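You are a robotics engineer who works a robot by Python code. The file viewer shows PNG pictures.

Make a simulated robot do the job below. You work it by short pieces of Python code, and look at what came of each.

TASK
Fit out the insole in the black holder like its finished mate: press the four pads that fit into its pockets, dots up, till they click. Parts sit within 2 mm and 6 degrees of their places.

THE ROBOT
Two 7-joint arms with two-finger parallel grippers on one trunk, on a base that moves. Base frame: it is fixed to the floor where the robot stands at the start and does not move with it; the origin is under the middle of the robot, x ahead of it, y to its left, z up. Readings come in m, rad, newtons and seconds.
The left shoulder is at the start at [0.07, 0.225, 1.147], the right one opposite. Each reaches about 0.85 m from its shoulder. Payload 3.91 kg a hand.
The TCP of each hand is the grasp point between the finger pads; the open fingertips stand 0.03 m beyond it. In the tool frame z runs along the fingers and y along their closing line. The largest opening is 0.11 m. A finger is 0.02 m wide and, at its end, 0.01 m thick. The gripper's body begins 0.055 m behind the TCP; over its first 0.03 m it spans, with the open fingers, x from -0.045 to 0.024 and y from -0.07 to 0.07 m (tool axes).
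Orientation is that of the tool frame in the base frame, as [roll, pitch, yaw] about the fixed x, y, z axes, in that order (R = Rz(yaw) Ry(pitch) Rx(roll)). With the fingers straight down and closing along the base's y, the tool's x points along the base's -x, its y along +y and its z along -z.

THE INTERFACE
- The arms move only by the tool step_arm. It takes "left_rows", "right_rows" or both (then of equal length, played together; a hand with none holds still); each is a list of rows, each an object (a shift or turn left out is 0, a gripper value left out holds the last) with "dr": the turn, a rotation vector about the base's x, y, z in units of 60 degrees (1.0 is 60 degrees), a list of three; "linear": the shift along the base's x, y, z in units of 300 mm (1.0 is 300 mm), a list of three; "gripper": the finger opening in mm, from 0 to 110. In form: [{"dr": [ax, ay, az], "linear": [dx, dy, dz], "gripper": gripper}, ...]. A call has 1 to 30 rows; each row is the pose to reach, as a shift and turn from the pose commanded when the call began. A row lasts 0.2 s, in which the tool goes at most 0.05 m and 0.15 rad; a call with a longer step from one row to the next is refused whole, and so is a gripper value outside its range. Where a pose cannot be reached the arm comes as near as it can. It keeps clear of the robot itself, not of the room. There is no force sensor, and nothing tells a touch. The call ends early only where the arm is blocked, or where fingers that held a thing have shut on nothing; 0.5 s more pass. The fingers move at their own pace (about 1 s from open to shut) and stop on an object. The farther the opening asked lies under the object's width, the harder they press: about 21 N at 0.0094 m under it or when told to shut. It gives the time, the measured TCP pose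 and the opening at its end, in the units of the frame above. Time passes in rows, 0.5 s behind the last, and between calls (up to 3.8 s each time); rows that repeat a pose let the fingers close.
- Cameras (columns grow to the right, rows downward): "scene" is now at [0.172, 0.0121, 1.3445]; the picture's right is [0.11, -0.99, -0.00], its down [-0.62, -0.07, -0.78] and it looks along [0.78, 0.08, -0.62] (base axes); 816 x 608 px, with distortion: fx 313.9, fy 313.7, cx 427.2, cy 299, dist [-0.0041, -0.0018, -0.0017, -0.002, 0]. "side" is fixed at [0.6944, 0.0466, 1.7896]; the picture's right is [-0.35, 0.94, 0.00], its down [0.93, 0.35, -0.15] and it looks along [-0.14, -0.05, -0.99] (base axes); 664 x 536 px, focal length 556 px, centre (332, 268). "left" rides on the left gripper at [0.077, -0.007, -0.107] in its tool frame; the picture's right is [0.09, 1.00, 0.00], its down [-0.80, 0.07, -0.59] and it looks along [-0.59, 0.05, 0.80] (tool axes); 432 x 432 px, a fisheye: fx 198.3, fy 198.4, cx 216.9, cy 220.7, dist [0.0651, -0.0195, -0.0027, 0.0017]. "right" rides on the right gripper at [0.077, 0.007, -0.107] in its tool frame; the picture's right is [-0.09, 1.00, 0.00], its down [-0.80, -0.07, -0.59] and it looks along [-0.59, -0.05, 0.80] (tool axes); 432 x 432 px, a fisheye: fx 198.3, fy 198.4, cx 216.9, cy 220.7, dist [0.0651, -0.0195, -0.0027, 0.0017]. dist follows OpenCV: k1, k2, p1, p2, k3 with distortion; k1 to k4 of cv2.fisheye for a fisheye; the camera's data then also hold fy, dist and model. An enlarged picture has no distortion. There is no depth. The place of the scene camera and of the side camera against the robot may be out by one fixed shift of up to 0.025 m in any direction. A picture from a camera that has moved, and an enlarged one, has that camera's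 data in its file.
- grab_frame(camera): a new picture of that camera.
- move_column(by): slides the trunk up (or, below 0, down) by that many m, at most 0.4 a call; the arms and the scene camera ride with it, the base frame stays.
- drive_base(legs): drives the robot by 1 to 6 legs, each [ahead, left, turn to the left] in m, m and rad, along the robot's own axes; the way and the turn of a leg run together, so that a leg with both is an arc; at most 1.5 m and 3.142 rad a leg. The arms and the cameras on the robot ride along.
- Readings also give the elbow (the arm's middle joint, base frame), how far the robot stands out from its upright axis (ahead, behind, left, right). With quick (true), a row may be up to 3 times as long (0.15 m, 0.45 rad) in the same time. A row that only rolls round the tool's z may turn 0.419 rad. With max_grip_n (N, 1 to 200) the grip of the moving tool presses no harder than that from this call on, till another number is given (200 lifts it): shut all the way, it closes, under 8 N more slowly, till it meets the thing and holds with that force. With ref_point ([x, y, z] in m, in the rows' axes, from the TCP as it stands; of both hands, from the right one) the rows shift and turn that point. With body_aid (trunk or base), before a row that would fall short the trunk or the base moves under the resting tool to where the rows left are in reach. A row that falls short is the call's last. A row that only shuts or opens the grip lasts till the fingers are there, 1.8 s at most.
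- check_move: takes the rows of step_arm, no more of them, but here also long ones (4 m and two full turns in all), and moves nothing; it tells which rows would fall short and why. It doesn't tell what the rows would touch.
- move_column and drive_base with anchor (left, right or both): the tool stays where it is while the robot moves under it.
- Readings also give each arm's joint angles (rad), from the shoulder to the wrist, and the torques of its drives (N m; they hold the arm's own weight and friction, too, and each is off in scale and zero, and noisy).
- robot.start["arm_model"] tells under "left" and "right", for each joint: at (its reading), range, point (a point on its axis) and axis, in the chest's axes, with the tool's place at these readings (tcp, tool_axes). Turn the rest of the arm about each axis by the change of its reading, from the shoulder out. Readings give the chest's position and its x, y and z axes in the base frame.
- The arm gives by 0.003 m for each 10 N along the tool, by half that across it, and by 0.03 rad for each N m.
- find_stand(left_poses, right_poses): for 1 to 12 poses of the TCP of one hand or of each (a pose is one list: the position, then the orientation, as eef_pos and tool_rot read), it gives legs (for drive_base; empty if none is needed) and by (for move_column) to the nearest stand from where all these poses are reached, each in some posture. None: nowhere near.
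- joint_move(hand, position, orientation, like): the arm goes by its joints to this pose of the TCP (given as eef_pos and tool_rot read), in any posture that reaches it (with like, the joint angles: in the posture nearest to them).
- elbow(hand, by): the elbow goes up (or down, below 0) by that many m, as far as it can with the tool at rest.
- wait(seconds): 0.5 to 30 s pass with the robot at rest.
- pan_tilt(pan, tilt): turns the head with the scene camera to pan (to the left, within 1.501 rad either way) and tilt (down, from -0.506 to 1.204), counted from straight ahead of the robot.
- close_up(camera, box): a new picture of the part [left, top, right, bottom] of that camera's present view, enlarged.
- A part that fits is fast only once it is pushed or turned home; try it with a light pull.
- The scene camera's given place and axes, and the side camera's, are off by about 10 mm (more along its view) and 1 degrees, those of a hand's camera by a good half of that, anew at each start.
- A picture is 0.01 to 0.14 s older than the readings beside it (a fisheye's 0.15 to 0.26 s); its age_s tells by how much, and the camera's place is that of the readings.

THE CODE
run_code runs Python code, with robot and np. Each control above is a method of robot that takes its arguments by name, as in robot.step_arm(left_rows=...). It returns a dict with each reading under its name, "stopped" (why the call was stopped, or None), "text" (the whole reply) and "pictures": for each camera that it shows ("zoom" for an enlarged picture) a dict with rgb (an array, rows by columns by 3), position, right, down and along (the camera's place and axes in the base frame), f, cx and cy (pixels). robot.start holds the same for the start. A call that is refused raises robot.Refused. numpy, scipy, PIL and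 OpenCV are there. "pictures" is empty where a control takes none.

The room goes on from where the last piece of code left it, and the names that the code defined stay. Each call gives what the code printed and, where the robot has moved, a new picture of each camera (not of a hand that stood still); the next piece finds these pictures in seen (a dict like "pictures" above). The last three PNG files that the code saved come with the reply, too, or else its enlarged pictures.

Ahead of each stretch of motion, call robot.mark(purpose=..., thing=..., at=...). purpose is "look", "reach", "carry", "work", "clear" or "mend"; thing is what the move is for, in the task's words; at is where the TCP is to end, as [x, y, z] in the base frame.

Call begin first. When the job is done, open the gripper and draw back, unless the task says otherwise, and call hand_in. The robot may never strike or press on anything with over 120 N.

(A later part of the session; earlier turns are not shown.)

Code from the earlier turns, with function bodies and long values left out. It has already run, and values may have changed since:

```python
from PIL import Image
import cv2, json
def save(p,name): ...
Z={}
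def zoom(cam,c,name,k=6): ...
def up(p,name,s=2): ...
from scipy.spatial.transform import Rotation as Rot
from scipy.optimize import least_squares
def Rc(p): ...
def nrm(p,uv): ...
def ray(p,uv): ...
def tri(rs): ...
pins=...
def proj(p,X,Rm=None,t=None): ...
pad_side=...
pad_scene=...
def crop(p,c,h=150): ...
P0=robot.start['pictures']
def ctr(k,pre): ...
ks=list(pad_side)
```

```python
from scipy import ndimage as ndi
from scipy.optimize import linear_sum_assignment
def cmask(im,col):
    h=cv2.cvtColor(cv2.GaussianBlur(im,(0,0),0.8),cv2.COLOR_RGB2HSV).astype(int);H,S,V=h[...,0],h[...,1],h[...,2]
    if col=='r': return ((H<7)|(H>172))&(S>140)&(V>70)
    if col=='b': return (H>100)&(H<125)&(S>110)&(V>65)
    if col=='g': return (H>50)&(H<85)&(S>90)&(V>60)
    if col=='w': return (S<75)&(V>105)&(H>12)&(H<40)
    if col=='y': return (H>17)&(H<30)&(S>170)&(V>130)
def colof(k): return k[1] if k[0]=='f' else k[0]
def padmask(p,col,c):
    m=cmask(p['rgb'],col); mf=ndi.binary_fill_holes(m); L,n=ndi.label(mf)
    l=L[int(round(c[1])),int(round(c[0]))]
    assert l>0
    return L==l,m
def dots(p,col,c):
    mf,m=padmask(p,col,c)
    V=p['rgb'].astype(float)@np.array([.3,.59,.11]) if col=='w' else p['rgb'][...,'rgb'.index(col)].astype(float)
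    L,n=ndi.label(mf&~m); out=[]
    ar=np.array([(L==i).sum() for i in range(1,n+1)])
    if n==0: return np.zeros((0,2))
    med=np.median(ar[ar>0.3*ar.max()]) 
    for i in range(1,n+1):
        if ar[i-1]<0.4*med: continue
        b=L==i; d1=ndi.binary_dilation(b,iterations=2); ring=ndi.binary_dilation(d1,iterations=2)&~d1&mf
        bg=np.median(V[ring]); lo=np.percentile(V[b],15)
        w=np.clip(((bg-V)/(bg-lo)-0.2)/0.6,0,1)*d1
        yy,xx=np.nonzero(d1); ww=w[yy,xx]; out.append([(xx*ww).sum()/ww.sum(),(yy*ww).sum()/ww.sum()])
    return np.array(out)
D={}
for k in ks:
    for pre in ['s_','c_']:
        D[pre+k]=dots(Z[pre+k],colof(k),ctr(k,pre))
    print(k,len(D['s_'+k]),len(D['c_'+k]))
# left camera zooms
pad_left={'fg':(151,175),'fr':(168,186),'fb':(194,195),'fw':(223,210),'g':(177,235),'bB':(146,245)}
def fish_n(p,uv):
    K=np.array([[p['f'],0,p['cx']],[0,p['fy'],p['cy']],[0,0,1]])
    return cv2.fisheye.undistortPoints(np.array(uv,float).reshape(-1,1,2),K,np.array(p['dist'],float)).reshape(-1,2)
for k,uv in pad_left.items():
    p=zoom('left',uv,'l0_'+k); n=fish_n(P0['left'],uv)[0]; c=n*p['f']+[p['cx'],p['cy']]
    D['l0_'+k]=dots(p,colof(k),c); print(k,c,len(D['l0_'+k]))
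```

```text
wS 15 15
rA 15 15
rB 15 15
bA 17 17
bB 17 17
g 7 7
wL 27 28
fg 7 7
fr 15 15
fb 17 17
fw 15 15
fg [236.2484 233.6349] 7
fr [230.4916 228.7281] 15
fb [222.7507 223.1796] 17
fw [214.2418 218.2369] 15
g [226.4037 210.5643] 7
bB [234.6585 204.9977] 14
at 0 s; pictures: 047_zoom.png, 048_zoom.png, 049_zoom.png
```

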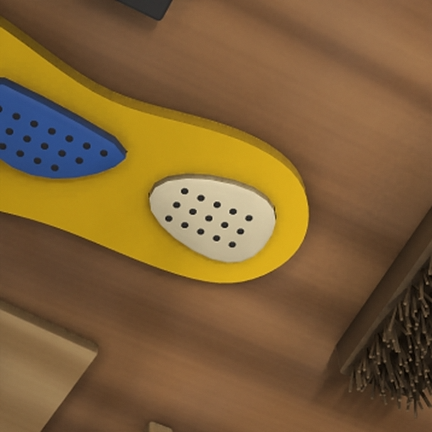

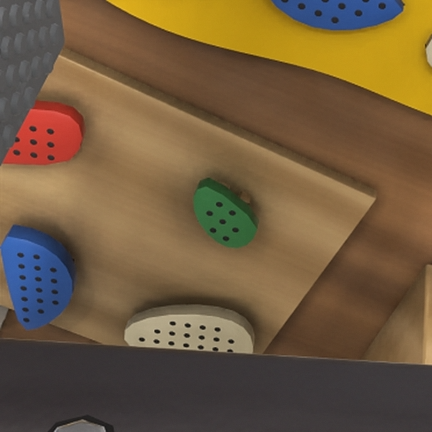

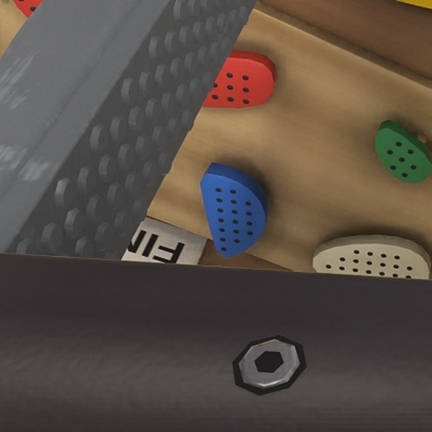

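```python
def onz(p,uv,z,Rm=None,t=None):
    Rm=Rc(p) if Rm is None else Rm; t=np.array(p['position']) if t is None else t
    n=nrm(p,np.asarray(uv,float)+0.5); d=np.concatenate([n,np.ones(n.shape[:-1]+(1,))],-1)@Rm.T
    return t+d*((z-t[2])/d[...,2])[...,None]
OBS=[] # (view key, point id, uv, sigma)
PT={}
for k in ks:
    if k=='wL': continue
    A=onz(Z['s_'+k],D['s_'+k],0.82)
    for i in range(len(A)): PT[(k,i)]=A[i]; OBS.append(('s_'+k,(k,i),D['s_'+k][i],0.25))
    for pre in ['c_','l0_']:
        if pre+k not in D or len(D[pre+k])!=len(A): continue
        B=onz(Z[pre+k],D[pre+k],0.82)
        a=(A-A.mean(0))[:,:2];b=(B-B.mean(0))[:,:2]
        for it in range(3):
            C=np.linalg.norm(a[:,None]-b[None],axis=2)**2; r_,c_=linear_sum_assignment(C)
            M=np.linalg.lstsq(b[c_],a,rcond=None)[0]; b=b@M
        print(k,pre,np.abs(b[c_]-a).max()*1000)
        for i,j in zip(r_,c_): OBS.append((pre+k,(k,i),D[pre+k][j],0.25))
for i in range(6):
    PT[('pin',i)]=tri([ray(Z[k],pins[k][i]) for k in pins])[0]
    for k in pins:
        if k=='r_ins' and i>=4: continue
        OBS.append((k,('pin',i),np.array(pins[k][i],float)-0.3,0.7))
for k,p in Z.items(): p['pose']=p['cam']+'0'
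from scipy.sparse import lil_matrix
CAL={c:np.zeros(6) for c in ['side','scene','left','right']}; DP={}
def campose(p,cal=None,dp=None):
    cal=CAL if cal is None else cal; dp=DP if dp is None else dp
    R0=p.get('_R'); 
    if R0 is None: R0=p['_R']=Rc(p)
    d=cal[p['cam']]+dp.get(p['pose'],np.zeros(6))
    return R0@Rot.from_rotvec(d[3:]).as_matrix(), p['position']+R0@d[:3]
GROUPS=[['wS','rB','bA','bB','g'],['fg','fr','fb','fw'],['pin']]
EXTRA=[]
def BA(sp=0.0004,sr=0.0015,verbose=True):
    ids=list(PT); ix={k:i for i,k in enumerate(ids)}; cams=list(CAL)
    poses=sorted({Z[o[0]]['pose'] for o in OBS if Z[o[0]]['cam']!='side'})
    views={}
    for v,pid,uv,s in OBS: views.setdefault(v,[]).append((ix[pid],uv,s))
    views={v:(np.array([a[0] for a in l]),np.array([a[1] for a in l])+0.5,np.array([a[2] for a in l])) for v,l in views.items()}
    gi=[np.array([ix[k] for k in ids if k[0] in g]) for g in GROUPS]
    nc=len(cams)*6;npz=len(poses)*6;ng=len(gi)
    X0=np.array([PT[k] for k in ids])
    x0=np.concatenate([CAL[c] for c in cams]+[DP.get(q,np.zeros(6)) for q in poses]+[[X0[g,2].mean() for g in gi],X0.ravel()])
    def un(x): return {c:x[i*6:i*6+6] for i,c in enumerate(cams)},{q:x[nc+i*6:nc+i*6+6] for i,q in enumerate(poses)},x[nc+npz:nc+npz+ng],x[nc+npz+ng:].reshape(-1,3)
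    pri={'side':[.018]*3+[.015]*3,'scene':[.018]*3+[.015]*3,'left':[.004,.004,.005]+[.007]*3,'right':[.004,.004,.005]+[.007]*3}
    def f(x,rep=False):
        cal,dp,zg,X=un(x); r=[]; cache={}
        for v,(i,uv,s) in views.items():
            p=Z[v]
            if p['pose'] not in cache: cache[p['pose']]=campose(p,cal,dp)
            e=proj(p,X[i],*cache[p['pose']])-uv
            if rep: print(v,len(i),round(float(np.sqrt((e**2).mean())),2),end=' | ')
            r.append((e/s[:,None]).ravel())
        for g,z in zip(gi,zg): r.append((X[g,2]-z)/0.0003)
        for c in cams: r.append(cal[c]/pri[c])
        for q in poses: r.append(dp[q]/([sp]*3+[sr]*3))
        for e in EXTRA: r.append(e(cal,dp))
        return np.concatenate(r)
    x=x0.copy(); n0=nc+npz+ng
    rowpt=np.concatenate([np.repeat(v[0],2) for v in views.values()]+gi)
    for it in range(6):
        r0=f(x); J=np.zeros((len(r0),len(x)))
        for j in range(n0):
            y=x.copy();y[j]+=1e-6;J[:,j]=(f(y)-r0)/1e-6
        for a in range(3):
            y=x.copy();y[n0+a::3]+=1e-6;d=(f(y)-r0)/1e-6
            J[np.arange(len(rowpt)),n0+rowpt*3+a]=d[:len(rowpt)]
        w=np.ones(len(r0))
        if it>=2: w[:len(rowpt)]=1/np.sqrt(1+(r0[:len(rowpt)]/3)**2)
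        Jw=J*w[:,None];H=Jw.T@Jw; x-=np.linalg.solve(H,Jw.T@(r0*w))
    cal,dp,zg,X=un(x); CAL.update(cal);DP.update(dp)
    for k,xx in zip(ids,X): PT[k]=xx
    sd=un(np.sqrt(np.diag(np.linalg.inv(H))))
    if verbose:
        f(x,True);print()
        for c in cams: print(c,cal[c]*1000,'sd',sd[0][c]*1000)
        for q in poses: print(q,np.round(dp[q]*1000,2))
        print('z groups',zg,'sd',sd[2],'pt sd',sd[3].mean(0))
BA()
def padpts(k): return np.array([PT[q] for q in PT if q[0]==k])
def plane(X):
    c=X.mean(0);U,S,Vt=np.linalg.svd(X-c);n=Vt[2]*np.sign(Vt[2,2]);return c,n,S[2]/np.sqrt(len(X))
for k in ks:
    if k=='wL':continue
    X=padpts(k);c,n,s=plane(X);dd=np.linalg.norm(X[:,None]-X[None],axis=2);dd=dd[(dd>0.004)&(dd<0.0095)]
    print(k,c,n,round(np.degrees(np.arccos(n[2])),1),round(s*1000,3),round(dd.mean()*1000,3))
```

```text
wS c_ 0.04337369057560818
rA c_ 0.05579854607867807
rB c_ 0.07126028712544448
bA c_ 0.05798936528305949
bB c_ 0.05350544061582738
g c_ 0.018175041982220266
g l0_ 0.035657457250141966
fg c_ 0.03013243514543183
fg l0_ 0.022490511759764784
fr c_ 0.039573091962777016
fr l0_ 0.033574416822522435
fb c_ 0.04056067583612603
fb l0_ 0.04129841709393008
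fw c_ 0.03452753506328829
fw l0_ 0.04047009059644172
s_wS 15 0.06 | c_wS 15 0.14 | s_rA 15 0.07 | c_rA 15 0.11 | s_rB 15 0.02 | c_rB 15 0.04 | s_bA 17 0.06 | c_bA 17 0.13 | s_bB 17 0.03 | c_bB 17 0.07 | s_g 7 0.07 | c_g 7 0.11 | l0_g 7 0.07 | s_fg 7 0.03 | c_fg 7 0.09 | l0_fg 7 0.08 | s_fr 15 0.08 | c_fr 15 0.05 | l0_fr 15 0.15 | s_fb 17 0.04 | c_fb 17 0.15 | l0_fb 17 0.13 | s_fw 15 0.04 | c_fw 15 0.12 | l0_fw 15 0.07 | s_ins 6 0.43 | c_ins 6 0.3 | l_ins 6 0.24 | r_ins 4 0.23 | 
side [ 0.3538 12.2107 25.3487 19.6483 10.9358  6.7025] sd [3.5177 4.7867 7.5646 2.5409 1.3958 4.5154]
scene [ -2.2037 -20.3711  19.7673 -18.7964  -7.4104   1.0649] sd [3.0627 3.1683 4.3784 1.8223 3.8369 3.2471]
left [-7.7912 -3.0895 -7.3172 15.4528  4.1705 -4.7847] sd [3.6264 3.1272 3.7299 1.9418 3.1146 3.8457]
right [ 8.023   1.2539  2.9479 -0.2794 -1.9633  7.712 ] sd [3.6938 3.1694 3.7852 6.2025 5.1174 4.7621]
left0 [-0.08 -0.03 -0.05  0.71  0.19 -0.22]
right0 [ 0.08  0.01  0.02 -0.01 -0.09  0.35]
scene0 [-0.   -0.01  0.01 -0.19 -0.07  0.01]
z groups [0.8389 0.8308 0.8376] sd [0.0062 0.0063 0.0063] pt sd [0.0055 0.0035 0.0063]
wS [ 0.778  -0.0988  0.8382] [ 0.0162 -0.0041  0.9999] 1.0 0.018 7.691
rA [ 0.7205 -0.0221  0.8368] [0.0975 0.1624 0.9819] 10.9 0.01 7.694
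rB [0.7557 0.0471 0.839 ] [ 0.0129 -0.0033  0.9999] 0.8 0.021 7.689
bA [ 0.8146 -0.0267  0.8394] [ 0.0157 -0.0035  0.9999] 0.9 0.015 7.695
bB [0.8476 0.045  0.8391] [ 0.0133 -0.0026  0.9999] 0.8 0.018 7.687
g [0.7967 0.1392 0.8386] [ 0.014  -0.0009  0.9999] 0.8 0.009 7.689
fg [0.6262 0.0783 0.8309] [ 0.0144 -0.0027  0.9999] 0.8 0.01 7.688
fr [0.6519 0.1189 0.8307] [ 0.0145 -0.0037  0.9999] 0.9 0.013 7.686
fb [0.6718 0.1829 0.8324] [ 0.0181 -0.0043  0.9998] 1.1 0.019 7.686
fw [0.7038 0.2554 0.8302] [ 0.0154 -0.0036  0.9999] 0.9 0.012 7.687
at 0 s; pictures: none, as the robot has not moved
```

```python
GROUPS=[[k] for k in ['wS','rB','bA','bB','g','fg','fr','fb','fw','pin']]
BA()
def report():
    for k in ks:
        if k=='wL':continue
        X=padpts(k);c,n,s=plane(X);dd=np.linalg.norm(X[:,None]-X[None],axis=2);dd=dd[(dd>0.004)&(dd<0.0095)]
        print(k,c,n,round(np.degrees(np.arccos(n[2])),1),round(s*1000,3),round(dd.mean()*1000,3))
    print(padpts('pin'))
report()
```

```text
s_wS 15 0.01 | c_wS 15 0.02 | s_rA 15 0.06 | c_rA 15 0.08 | s_rB 15 0.02 | c_rB 15 0.04 | s_bA 17 0.03 | c_bA 17 0.05 | s_bB 17 0.02 | c_bB 17 0.03 | s_g 7 0.03 | c_g 7 0.02 | l0_g 7 0.07 | s_fg 7 0.03 | c_fg 7 0.1 | l0_fg 7 0.09 | s_fr 15 0.08 | c_fr 15 0.04 | l0_fr 15 0.14 | s_fb 17 0.06 | c_fb 17 0.06 | l0_fb 17 0.15 | s_fw 15 0.03 | c_fw 15 0.05 | l0_fw 15 0.08 | s_ins 6 0.37 | c_ins 6 0.28 | l_ins 6 0.25 | r_ins 4 0.18 | 
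side [ 0.6295 14.8495 -1.643   8.7066  3.8926  8.6845] sd [3.817  4.9856 7.7653 3.131  2.404  4.5481]
scene [ -3.7109 -12.5237  10.6219  -3.1568  -3.9197  -1.8459] sd [3.1426 3.3267 4.4222 2.9243 4.0892 3.4694]
left [ 0.5566 -2.5642 -5.8466  1.3091  0.4501 -6.3828] sd [3.6602 3.1561 3.7535 2.8835 3.4674 3.9134]
right [-0.482   1.3944  4.7334 -2.4906 -6.3468  6.623 ] sd [3.7276 3.2101 3.8143 6.1808 5.0982 4.7573]
left0 [ 0.01 -0.03 -0.04  0.06  0.02 -0.29]
right0 [-0.    0.01  0.03 -0.11 -0.29  0.3 ]
scene0 [-0.   -0.01  0.01 -0.03 -0.04 -0.02]
z groups [0.8254 0.8256 0.8274 0.8273 0.8255 0.8149 0.815  0.817  0.8149 0.8198] sd [0.0064 0.0064 0.0064 0.0064 0.0064 0.0065 0.0065 0.0064 0.0065 0.0064] pt sd [0.0057 0.0036 0.0064]
wS [ 0.7997 -0.1057  0.8254] [ 0.0004 -0.0012  1.    ] 0.1 0.014 8.028
rA [ 0.7397 -0.0256  0.8229] [0.0815 0.1645 0.983 ] 10.6 0.01 8.03
rB [0.7765 0.0466 0.8256] [-0.     -0.0011  1.    ] 0.1 0.022 8.028
bA [ 0.8379 -0.0305  0.8274] [ 0.0007 -0.001   1.    ] 0.1 0.014 8.03
bB [0.8724 0.0444 0.8273] [ 0.0001 -0.0007  1.    ] 0.0 0.018 8.022
g [0.8195 0.1427 0.8255] [-0.0001  0.0013  1.    ] 0.1 0.008 8.026
fg [0.6415 0.0793 0.8149] [ 0.0014 -0.0004  1.    ] 0.1 0.011 8.03
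fr [0.6684 0.1217 0.815 ] [ 0.0013 -0.0013  1.    ] 0.1 0.013 8.028
fb [0.6891 0.1885 0.817 ] [ 0.0013 -0.0012  1.    ] 0.1 0.016 8.023
fw [0.7227 0.2641 0.8149] [ 0.0004 -0.0009  1.    ] 0.1 0.01 8.026
[[ 0.4774 -0.0349  0.8198]
 [ 0.4392 -0.0171  0.8199]
 [ 0.4318  0.0715  0.8198]
 [ 0.5184  0.2377  0.8196]
 [ 0.5868  0.2099  0.8199]
 [ 0.5333  0.0343  0.8198]]
at 0 s; pictures: none, as the robot has not moved
```

```python
def P(p,X): return proj(p,X,*campose(p))-0.5
def G(p,uv,z): return onz(p,uv,z,*campose(p))
def ortho(p,c,half=(0.05,0.05),res=0.0002,Rm=np.eye(3)):
    xs=np.arange(-half[0],half[0],res);ys=np.arange(half[1],-half[1],-res)
    XX,YY=np.meshgrid(xs,ys);X=np.stack([XX,YY,0*XX],-1)@Rm.T+c
    uv=P(p,X).astype(np.float32);return cv2.remap(p['rgb'],uv[...,0],uv[...,1],cv2.INTER_CUBIC)
def rawuv(cam,X,pic=None):
    p=dict(pic if pic is not None else robot.grab_frame(camera=cam)['pictures'][cam]);p['cam']=cam;p['pose']='none';p.pop('_R',None)
    Rm,t=campose(p);c=(np.asarray(X,float).reshape(-1,3)-t)@Rm
    if cam in('left','right'):
        r=np.hypot(c[:,0],c[:,1]);th=np.arctan2(r,c[:,2]);k=p['dist'];td=th*(1+k[0]*th**2+k[1]*th**4+k[2]*th**6+k[3]*th**8)
        return np.stack([c[:,0]/r*td*p['f']+p['cx'],c[:,1]/r*td*p['fy']+p['cy']],1)
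    return np.stack([c[:,0]/c[:,2]*p['f']+p['cx'],c[:,1]/c[:,2]*p['f']+p['cy']],1)
def zoomat(cam,X,name,pose,k=6,pic=None):
    uv=rawuv(cam,X,pic)[0];p=zoom(cam,uv,name,k);p['pose']=pose;return p
pk={k:G(Z['s_ins'],uv,0.8185) for k,uv in {'g':(186,130),'r':(255,172),'b':(340,255),'w':(457,347)}.items()}
print(pk)
for k,X in pk.items():
    for cam,pre in [('side','s_'),('scene','c_'),('left','l0_')]: zoomat(cam,X,pre+'k'+k,cam+'0',pic=P0[cam])
def rim(p,X,N=240,rmax=0.05):
    # outward rays from the pocket's centre; find the step up to the bright top
    V=p['rgb'][...,0].astype(float)*0.5+p['rgb'][...,1]*0.5; c=P(p,X); out=[]
    for a in np.linspace(0,2*np.pi,N,endpoint=False):
        e=P(p,X+rmax*np.array([np.cos(a),np.sin(a),0]));L=np.linalg.norm(e-c);s=np.arange(0,L,0.25);d=(e-c)/L
        q=c+s[:,None]*d;v=ndi.map_coordinates(V,[q[:,1],q[:,0]],order=1,mode='nearest')
        j=np.nonzero(v>v[:20].mean()*1.25)[0]
        if len(j)==0 or j[0]<14 or j[0]>len(v)-18: continue
        j=j[0];lo=v[j-12:j-4].min();hi=v[j+8:j+16].mean();th=(lo+hi)/2
        jj=j-8+np.argmax(v[j-8:j+8]>th)
        if v[jj]==v[jj-1]: continue
        out.append(c+d*(s[jj-1]+0.25*(th-v[jj-1])/(v[jj]-v[jj-1])))
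    return np.array(out)
def cent(Q):
    x,y=Q[:,0],Q[:,1];x1,y1=np.roll(x,-1),np.roll(y,-1);cr=x*y1-x1*y;A=cr.sum()/2
    return np.array([((x+x1)*cr).sum(),((y+y1)*cr).sum()])/(6*A),abs(A)
RIM={}
for k,X in pk.items():
    rs=[]
    for pre in ['s_','c_','l0_']:
        p=Z[pre+'k'+k];RIM[pre+k]=rim(p,X);c,A=cent(G(p,RIM[pre+k],0.8185));o=campose(p)[1];d=np.r_[c,0.8185]-o;rs.append((o,d/np.linalg.norm(d)))
        print(k,pre,len(RIM[pre+k]),c,A*1e6)
    print(tri(rs))
t=[np.vstack([ortho(Z[pre+'k'+k],pk[k],(0.04,0.04),0.00025) for pre in ['s_','c_','l0_']]) for k in pk]
Image.fromarray(np.hstack(t)).save('a.png')
```

```text
{'g': array([0.4728, 0.0056, 0.8185]), 'r': array([0.4829, 0.0532, 0.8185]), 'b': array([0.5131, 0.1173, 0.8185]), 'w': array([0.5415, 0.1999, 0.8185])}
g s_ 240 [0.4726 0.0051] 865.3281086982292
g c_ 240 [0.4755 0.0052] 872.5981848661726
g l0_ 240 [0.4737 0.0034] 874.0356492754865
(array([0.4735, 0.0053, 0.8222]), [np.float64(9.159557151274172e-06), np.float64(4.421486304291004e-05), np.float64(3.772944590917954e-05)])
r s_ 240 [0.4825 0.0538] 1780.3060849995775
r c_ 240 [0.4854 0.054 ] 1793.1109245148714
r l0_ 240 [0.4838 0.0524] 1800.0680762073705
(array([0.4834, 0.0538, 0.8221]), [np.float64(4.4138656504245304e-05), np.float64(3.987876044318129e-05), np.float64(5.617212989704053e-05)])
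b s_ 240 [0.5129 0.1172] 1857.5208544023662
b c_ 240 [0.5159 0.1176] 1869.401717495927
b l0_ 240 [0.5143 0.1162] 1872.492654682329
(array([0.5137, 0.117 , 0.822 ]), [np.float64(5.488386417617093e-05), np.float64(8.109933523969239e-05), np.float64(8.324545594251541e-05)])
w s_ 240 [0.5407 0.1991] 1940.9574817241537
w c_ 240 [0.5439 0.1998] 1951.6984546926603
w l0_ 240 [0.5424 0.1986] 1963.7043268587452
(array([0.5415, 0.1987, 0.8221]), [np.float64(0.0001658189259883159), np.float64(8.053396317733673e-05), np.float64(0.00022042504286044667)])
at 0 s; pictures: a.png
```

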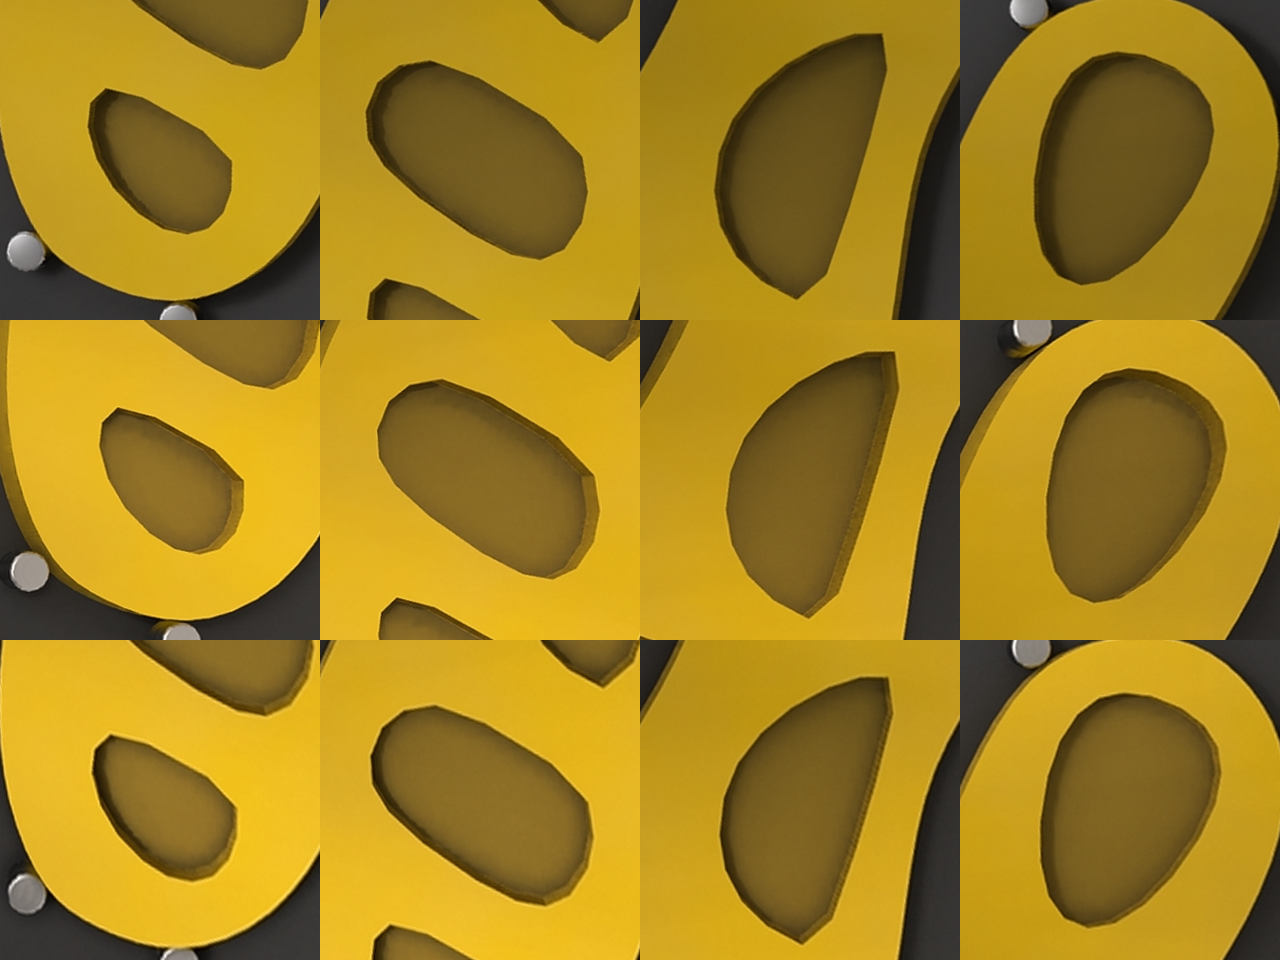

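```python
S=robot.start
def tool(r,h='left'): return Rot.from_euler('xyz',r[h+'_tool_rot']).as_matrix(),np.array(r[h+'_eef_pos'],float)
Rt,tt=tool(S)
print(repr(S['left_tool_rot']),repr(S['left_eef_pos']))
tips=[tt+Rt@np.array([0,s*0.06,0.02]) for s in(-1,1)]
ims=[]
for i,X in enumerate(tips):
    for cam,pre in [('side','s_'),('scene','c_'),('left','l0_')]: zoomat(cam,X,pre+'tip%d'%i,cam+'0',pic=P0[cam],k=6 if cam!='left' else 4)
Image.fromarray(cv2.resize(np.hstack([Z['l0_tip0']['rgb'],Z['l0_tip1']['rgb']]),None,fx=2,fy=2,interpolation=cv2.INTER_CUBIC)).save('a.png')
Image.fromarray(np.hstack([Z['c_tip1']['rgb'],Z['c_tip0']['rgb']])).save('b.png')
Image.fromarray(np.hstack([Z['s_tip0']['rgb'],Z['s_tip1']['rgb']])).save('c.png')
```

```text
[-3.142, 0.0, 3.14] [0.5216, 0.2335, 1.1388]
at 0 s; pictures: a.png, b.png, c.png
```

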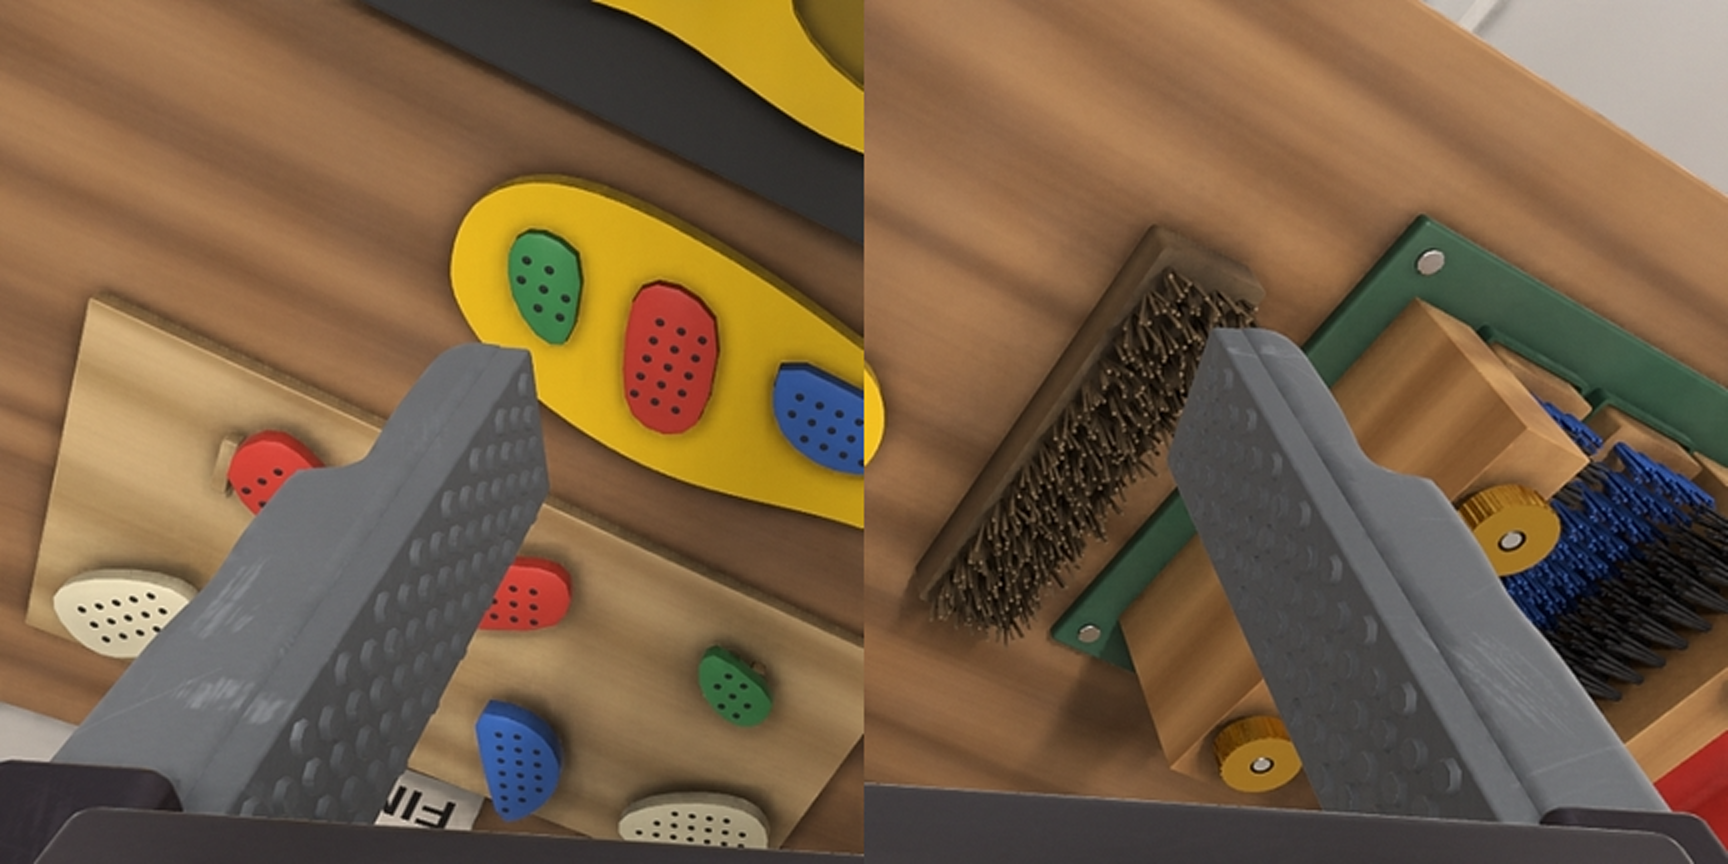

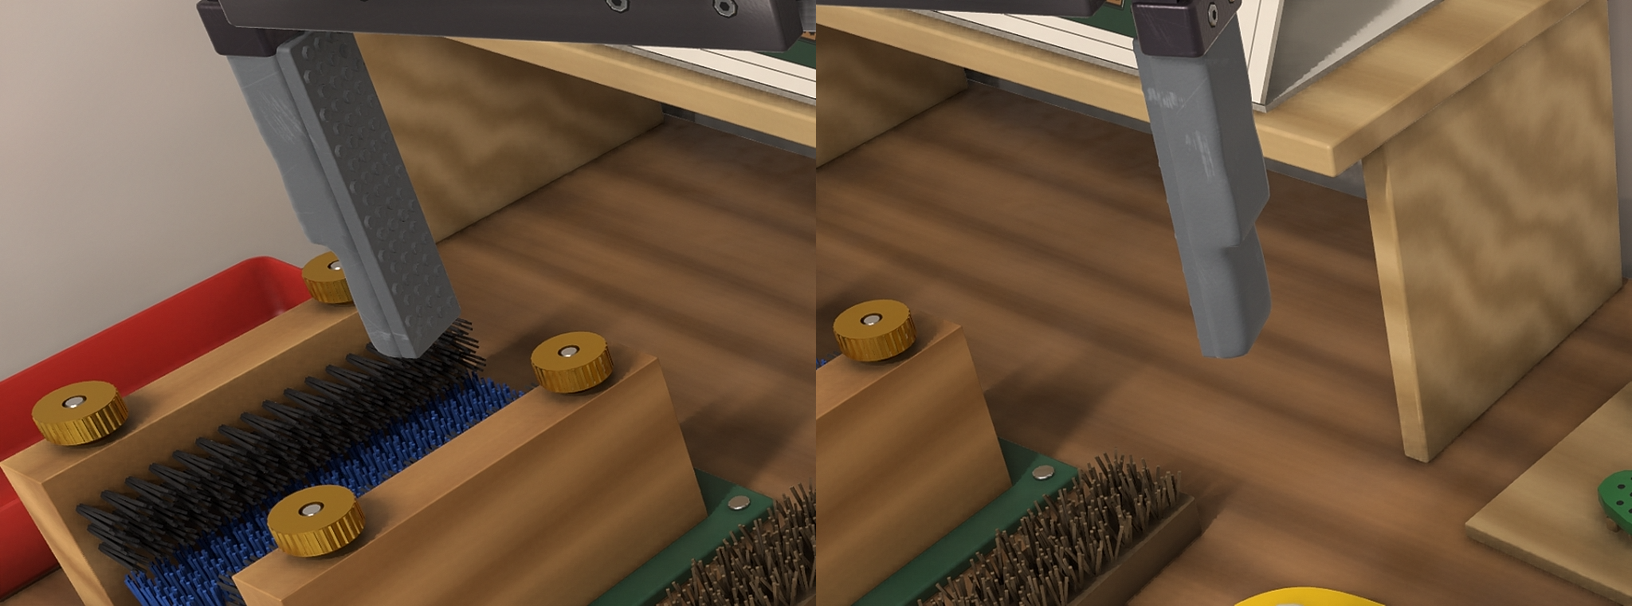

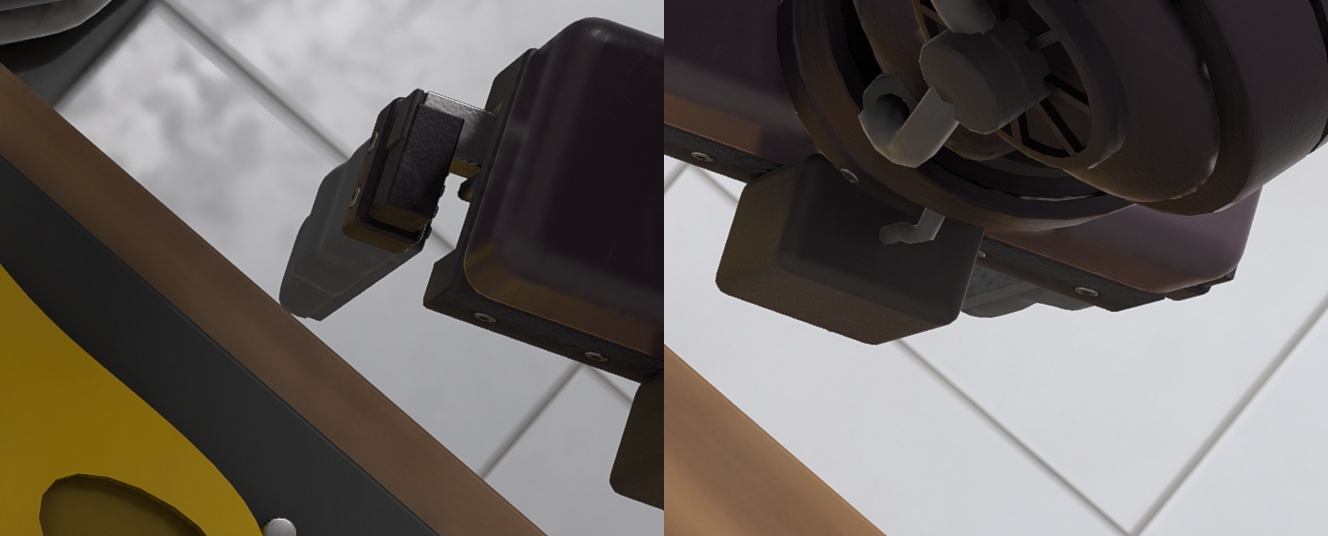

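```python
def rayc(p,uv):
    Rm,t=campose(p);n=nrm(p,np.array(uv,float)+0.5);d=Rm@np.r_[n,1];return t,d/np.linalg.norm(d)
h=lambda u,v:((u+.5)/2-.5,(v+.5)/2-.5)
TC={(1,-1):[('l0_tip0',h(529,350)),('c_tip0',(386,355))],(-1,-1):[('l0_tip0',h(549,495)),('s_tip0',(316,320))],
(1,1):[('l0_tip1',h(352,328)),('c_tip1',(415,358))],(-1,1):[('l0_tip1',h(304,462)),('c_tip1',(460,322))]}
for k,l in TC.items():
    X,e=tri([rayc(Z[v],uv) for v,uv in l]);print(k,(X-tt)@Rt*1000,np.array(e)*1000)
# camera in tool frame as given
p=Z['l0_tip0'];print((p['position']-tt)@Rt,Rt.T@Rc(p))
```

```text
(1, -1) [  9.6608 -57.1592  27.9919] [0.1331 0.1331]
(-1, -1) [ -9.6611 -57.4129  27.4751] [0.7088 0.7088]
(1, 1) [ 9.8122 56.0127 28.6802] [0.2201 0.2201]
(-1, 1) [-12.4628  58.4236  33.2519] [0.3524 0.3524]
[ 0.0767 -0.0079 -0.1075] [[ 0.0878 -0.8009 -0.5924]
 [ 0.9961  0.0706  0.0522]
 [ 0.     -0.5947  0.804 ]]
at 0 s; pictures: none, as the robot has not moved
```

```python
# dot grids in each pad's own frame (x along the insole, toward the toe)
def gridof(k,hint):
    X=padpts(k);c,n,s=plane(X)
    d=X[:,None]-X[None];L=np.linalg.norm(d,axis=2);v=d[(L>0.004)&(L<0.0095)];v/=np.linalg.norm(v,axis=1)[:,None]
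    hv=np.array([np.cos(np.radians(hint)),np.sin(np.radians(hint)),0]);ex=v[v@hv>0.72].mean(0);ex-=n*(ex@n);ex/=np.linalg.norm(ex);Rm=np.stack([ex,np.cross(n,ex),n],1)
    i0=np.argmin(np.linalg.norm(X-c,axis=1));g=np.round((X-X[i0])@Rm/0.008028)
    return g*0.008,X[i0],Rm
for k in ks:
    if k!='wL':
        g,c,Rm=gridof(k,0);print(k,np.degrees(np.arctan2(Rm[1,0],Rm[0,0])),c)
t=[]
for k in ['g','rA','bB','wS']:
    c,n,s=plane(padpts(k));ex=np.array([1,0,0.])-n*n[0];ex/=np.linalg.norm(ex);Rm=np.stack([ex,np.cross(n,ex),n],1)
    t.append(np.vstack([ortho(Z[pre+k],c,(0.04,0.04),0.00025,Rm) for pre in ['s_','c_']]+[ortho(Z['s_k'+k[0]],np.r_[pk[k[0]][:2],0.8221],(0.04,0.04),0.00025)]))
Image.fromarray(np.hstack(t)).save('a.png')
```

```text
wS 18.12394521081208 [ 0.7997 -0.1057  0.8254]
rA 32.40291166747178 [ 0.7397 -0.0256  0.8229]
rB -5.87126465632633 [0.7765 0.0466 0.8256]
bA -25.84048398976134 [ 0.8402 -0.029   0.8274]
bB -4.055655674113811 [0.8749 0.0456 0.8273]
g -38.36588361837828 [0.8194 0.1427 0.8255]
fg -20.87149203694604 [0.6415 0.0793 0.8149]
fr -20.881383316612016 [0.6684 0.1217 0.815 ]
fb -20.880838709283456 [0.6913 0.1902 0.817 ]
fw -20.873886207275905 [0.7227 0.2641 0.8149]
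at 0 s; pictures: a.png
```

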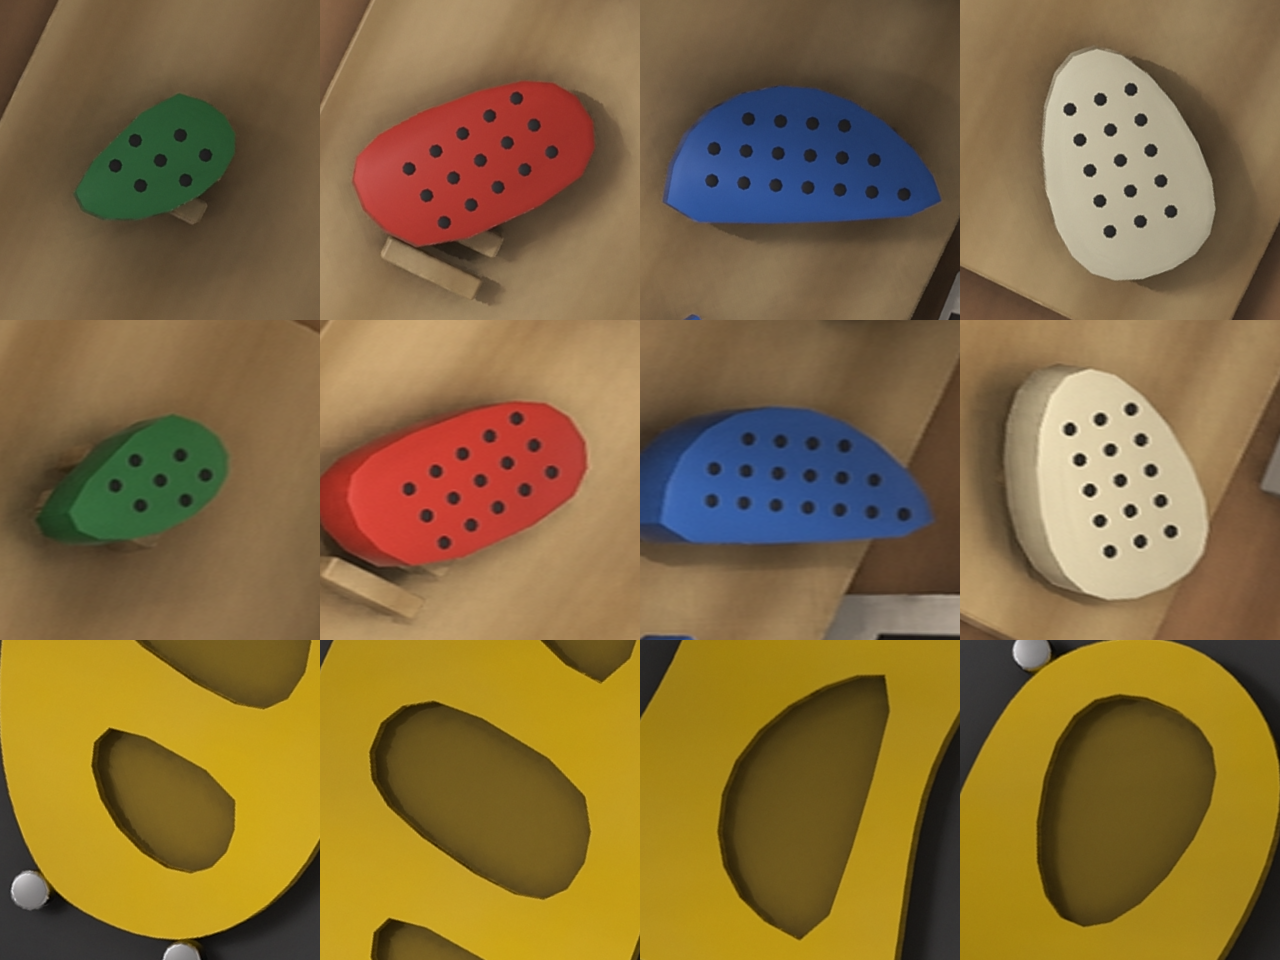

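```python
ZI=0.8221
POCK={k:G(Z['s_k'+k],RIM['s_'+k],ZI)[:,:2] for k in pk}
def sil(p,col,c,N=180):
    mf,m=padmask(p,col,c); im=p['rgb'].astype(float); out=[]
    yy,xx=np.nonzero(mf);c=np.array([xx.mean(),yy.mean()])
    for a in np.linspace(0,2*np.pi,N,endpoint=False):
        d=np.array([np.cos(a),np.sin(a)]);s=np.arange(0,330,0.25);q=c+s[:,None]*d
        v=ndi.map_coordinates(mf.astype(float),[q[:,1],q[:,0]],order=1);j=np.nonzero(v>0.5)[0][-1]
        qq=q[j-16:j+17];C=np.stack([ndi.map_coordinates(im[...,i],[qq[:,1],qq[:,0]],order=1) for i in range(3)],1)
        if len(C)<33: continue
        a_,b_=C[:4].mean(0),C[-4:].mean(0);u=(C-a_)@(b_-a_)/((b_-a_)@(b_-a_));i=np.argmax(u>0.5)
        if i==0: continue
        out.append(c+d*(s[j-16+i-1]+0.25*(0.5-u[i-1])/(u[i]-u[i-1])))
    return np.array(out)
from scipy.spatial import ConvexHull,HalfspaceIntersection
def shrink(Q,c):
    E=ConvexHull(Q).equations.copy();E[:,2]+=c;return HalfspaceIntersection(E,Q.mean(0)).intersections
def R2(a): return np.array([[np.cos(a),-np.sin(a)],[np.sin(a),np.cos(a)]])
SIL={}
def fitpad(k,pocket,mirror=False):
    g,c0,Rm=gridof(k,0);pc,_=cent(POCK[pocket]);Q=POCK[pocket]-pc
    if mirror: Q=Q*[1,-1]
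    vs=[pre+k for pre in ['s_','c_','l0_'] if pre+k in Z]
    for v in vs:
        if v not in SIL: SIL[v]=sil(Z[v],colof(k),P(Z[v],c0))
    def f(x):
        q=shrink(Q,x[3]*1e-3)@R2(x[2]).T+x[:2]*1e-3
        X=np.vstack([np.c_[q,np.full(len(q),-x[4]*1e-3)],np.c_[q,np.full(len(q),-x[5]*1e-3)]])@Rm.T+c0;r=[]
        for v in vs:
            E=ConvexHull(P(Z[v],X)).equations;r.append((SIL[v]@E[:,:2].T+E[:,2]).max(1))
        return np.concatenate(r)
    A=np.radians(np.arange(0,360,4));cs=np.array([np.abs(f(np.array([0,0,a,.7,1.3,9.3]))).mean() for a in A])
    a0=A[cs.argmin()];out=[]
    for a in [a0,a0+np.pi]:
        s=least_squares(f,[0,0,a,.7,1.3,9.3],loss='soft_l1',f_scale=0.4);out.append((np.abs(s.fun).mean(),s.x))
    out.sort(key=lambda o:o[0]);x=out[0][1]
    print(k,pocket,'err',round(out[0][0],2),round(out[1][0],2),'off',x[:2],'ang',round(np.degrees(x[2])%360,2),'clear,top,bottom',x[3:])
    return x
FIT={}
for k in ['g','rA','rB','bA','bB','wS']: FIT[k]=fitpad(k,k[0])
for k in ['fg','fr','fb','fw']: FIT[k]=fitpad(k,k[1],True)
```

```text
g g err 0.72 3.1 off [-0.0699  0.1369] ang 111.61 clear,top,bottom [0.4747 1.6012 7.4337]
rA r err 0.57 2.08 off [-0.9481  0.4885] ang 202.03 clear,top,bottom [0.4665 1.5574 8.6179]
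rB r err 1.32 1.54 off [-0.1417  1.077 ] ang 136.91 clear,top,bottom [0.5092 1.5965 8.9009]
bA b err 2.88 7.29 off [-1.4839 -3.8969] ang 192.42 clear,top,bottom [ 0.8897  2.3191 11.85  ]
bB b err 1.15 6.81 off [-2.4264 -2.2632] ang 292.19 clear,top,bottom [ 0.5724  1.5529 10.5779]
wS w err 0.57 5.24 off [-0.0797 -2.8696] ang 202.83 clear,top,bottom [0.3139 1.6654 2.0404]
fg g err 0.42 3.42 off [0.0233 0.0932] ang 158.24 clear,top,bottom [0.1769 1.9987 1.9987]
fr r err 0.7 1.89 off [-1.0243 -0.4851] ang 158.05 clear,top,bottom [0.2719 1.8562 1.9755]
fb b err 0.77 7.6 off [-2.1693 -2.7175] ang 157.48 clear,top,bottom [0.4475 1.6264 4.9453]
fw w err 0.11 4.85 off [-0.0413  2.9852] ang 157.88 clear,top,bottom [0.4093 1.7028 1.7028]
at 0 s; pictures: none, as the robot has not moved
```

```python
def view(p,X,half=70,s=5,curves=[],pts=[]):
    c=P(p,X) if len(X)==3 else np.array(X,float)
    M=np.float32([[s,0,(half-c[0])*s],[0,s,(half-c[1])*s]]);im=cv2.warpAffine(p['rgb'],M,(int(2*half*s),int(2*half*s)),flags=cv2.INTER_CUBIC)
    for Q,col in curves:
        uv=(P(p,Q)-c+half)*s;cv2.polylines(im,[np.round(uv*16).astype(np.int32)],True,col,1,cv2.LINE_AA,4)
    for uv,col in pts:
        for q in (np.asarray(uv).reshape(-1,2)-c+half)*s: cv2.circle(im,tuple(int(v) for v in np.round(q*16)),20,col,-1,cv2.LINE_AA,4)
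    return im
def order(q): c=q.mean(0);return q[np.argsort(np.arctan2(q[:,1]-c[1],q[:,0]-c[0]))]
t=[];t2=[]
for k in ['g','rA','bB','wS','rB','fr']:
    g,c0,Rm=gridof(k,0);x=FIT[k];kk=colof(k);pc,_=cent(POCK[kk]);q=order(shrink((POCK[kk]-pc)*[1,-1 if k[0]=='f' else 1],x[3]*1e-3))@R2(x[2]).T+x[:2]*1e-3
    cv=[(np.c_[q,np.full(len(q),-z*1e-3)]@Rm.T+c0,col) for z,col in [(1.6,(0,255,255)),(8.6+2*(kk=='b'),(255,0,255))]]
    t.append(view(Z['c_'+k],c0,85,3,cv,[(SIL['c_'+k],(255,255,0))]));t2.append(view(Z['c_'+k],c0,85,3))
Image.fromarray(np.vstack([np.hstack(t[:3]),np.hstack(t[3:])])).save('a.png')
Image.fromarray(np.vstack([np.hstack(t2[:3]),np.hstack(t2[3:])])).save('b.png')
```

```text
at 0 s; pictures: a.png, b.png
```

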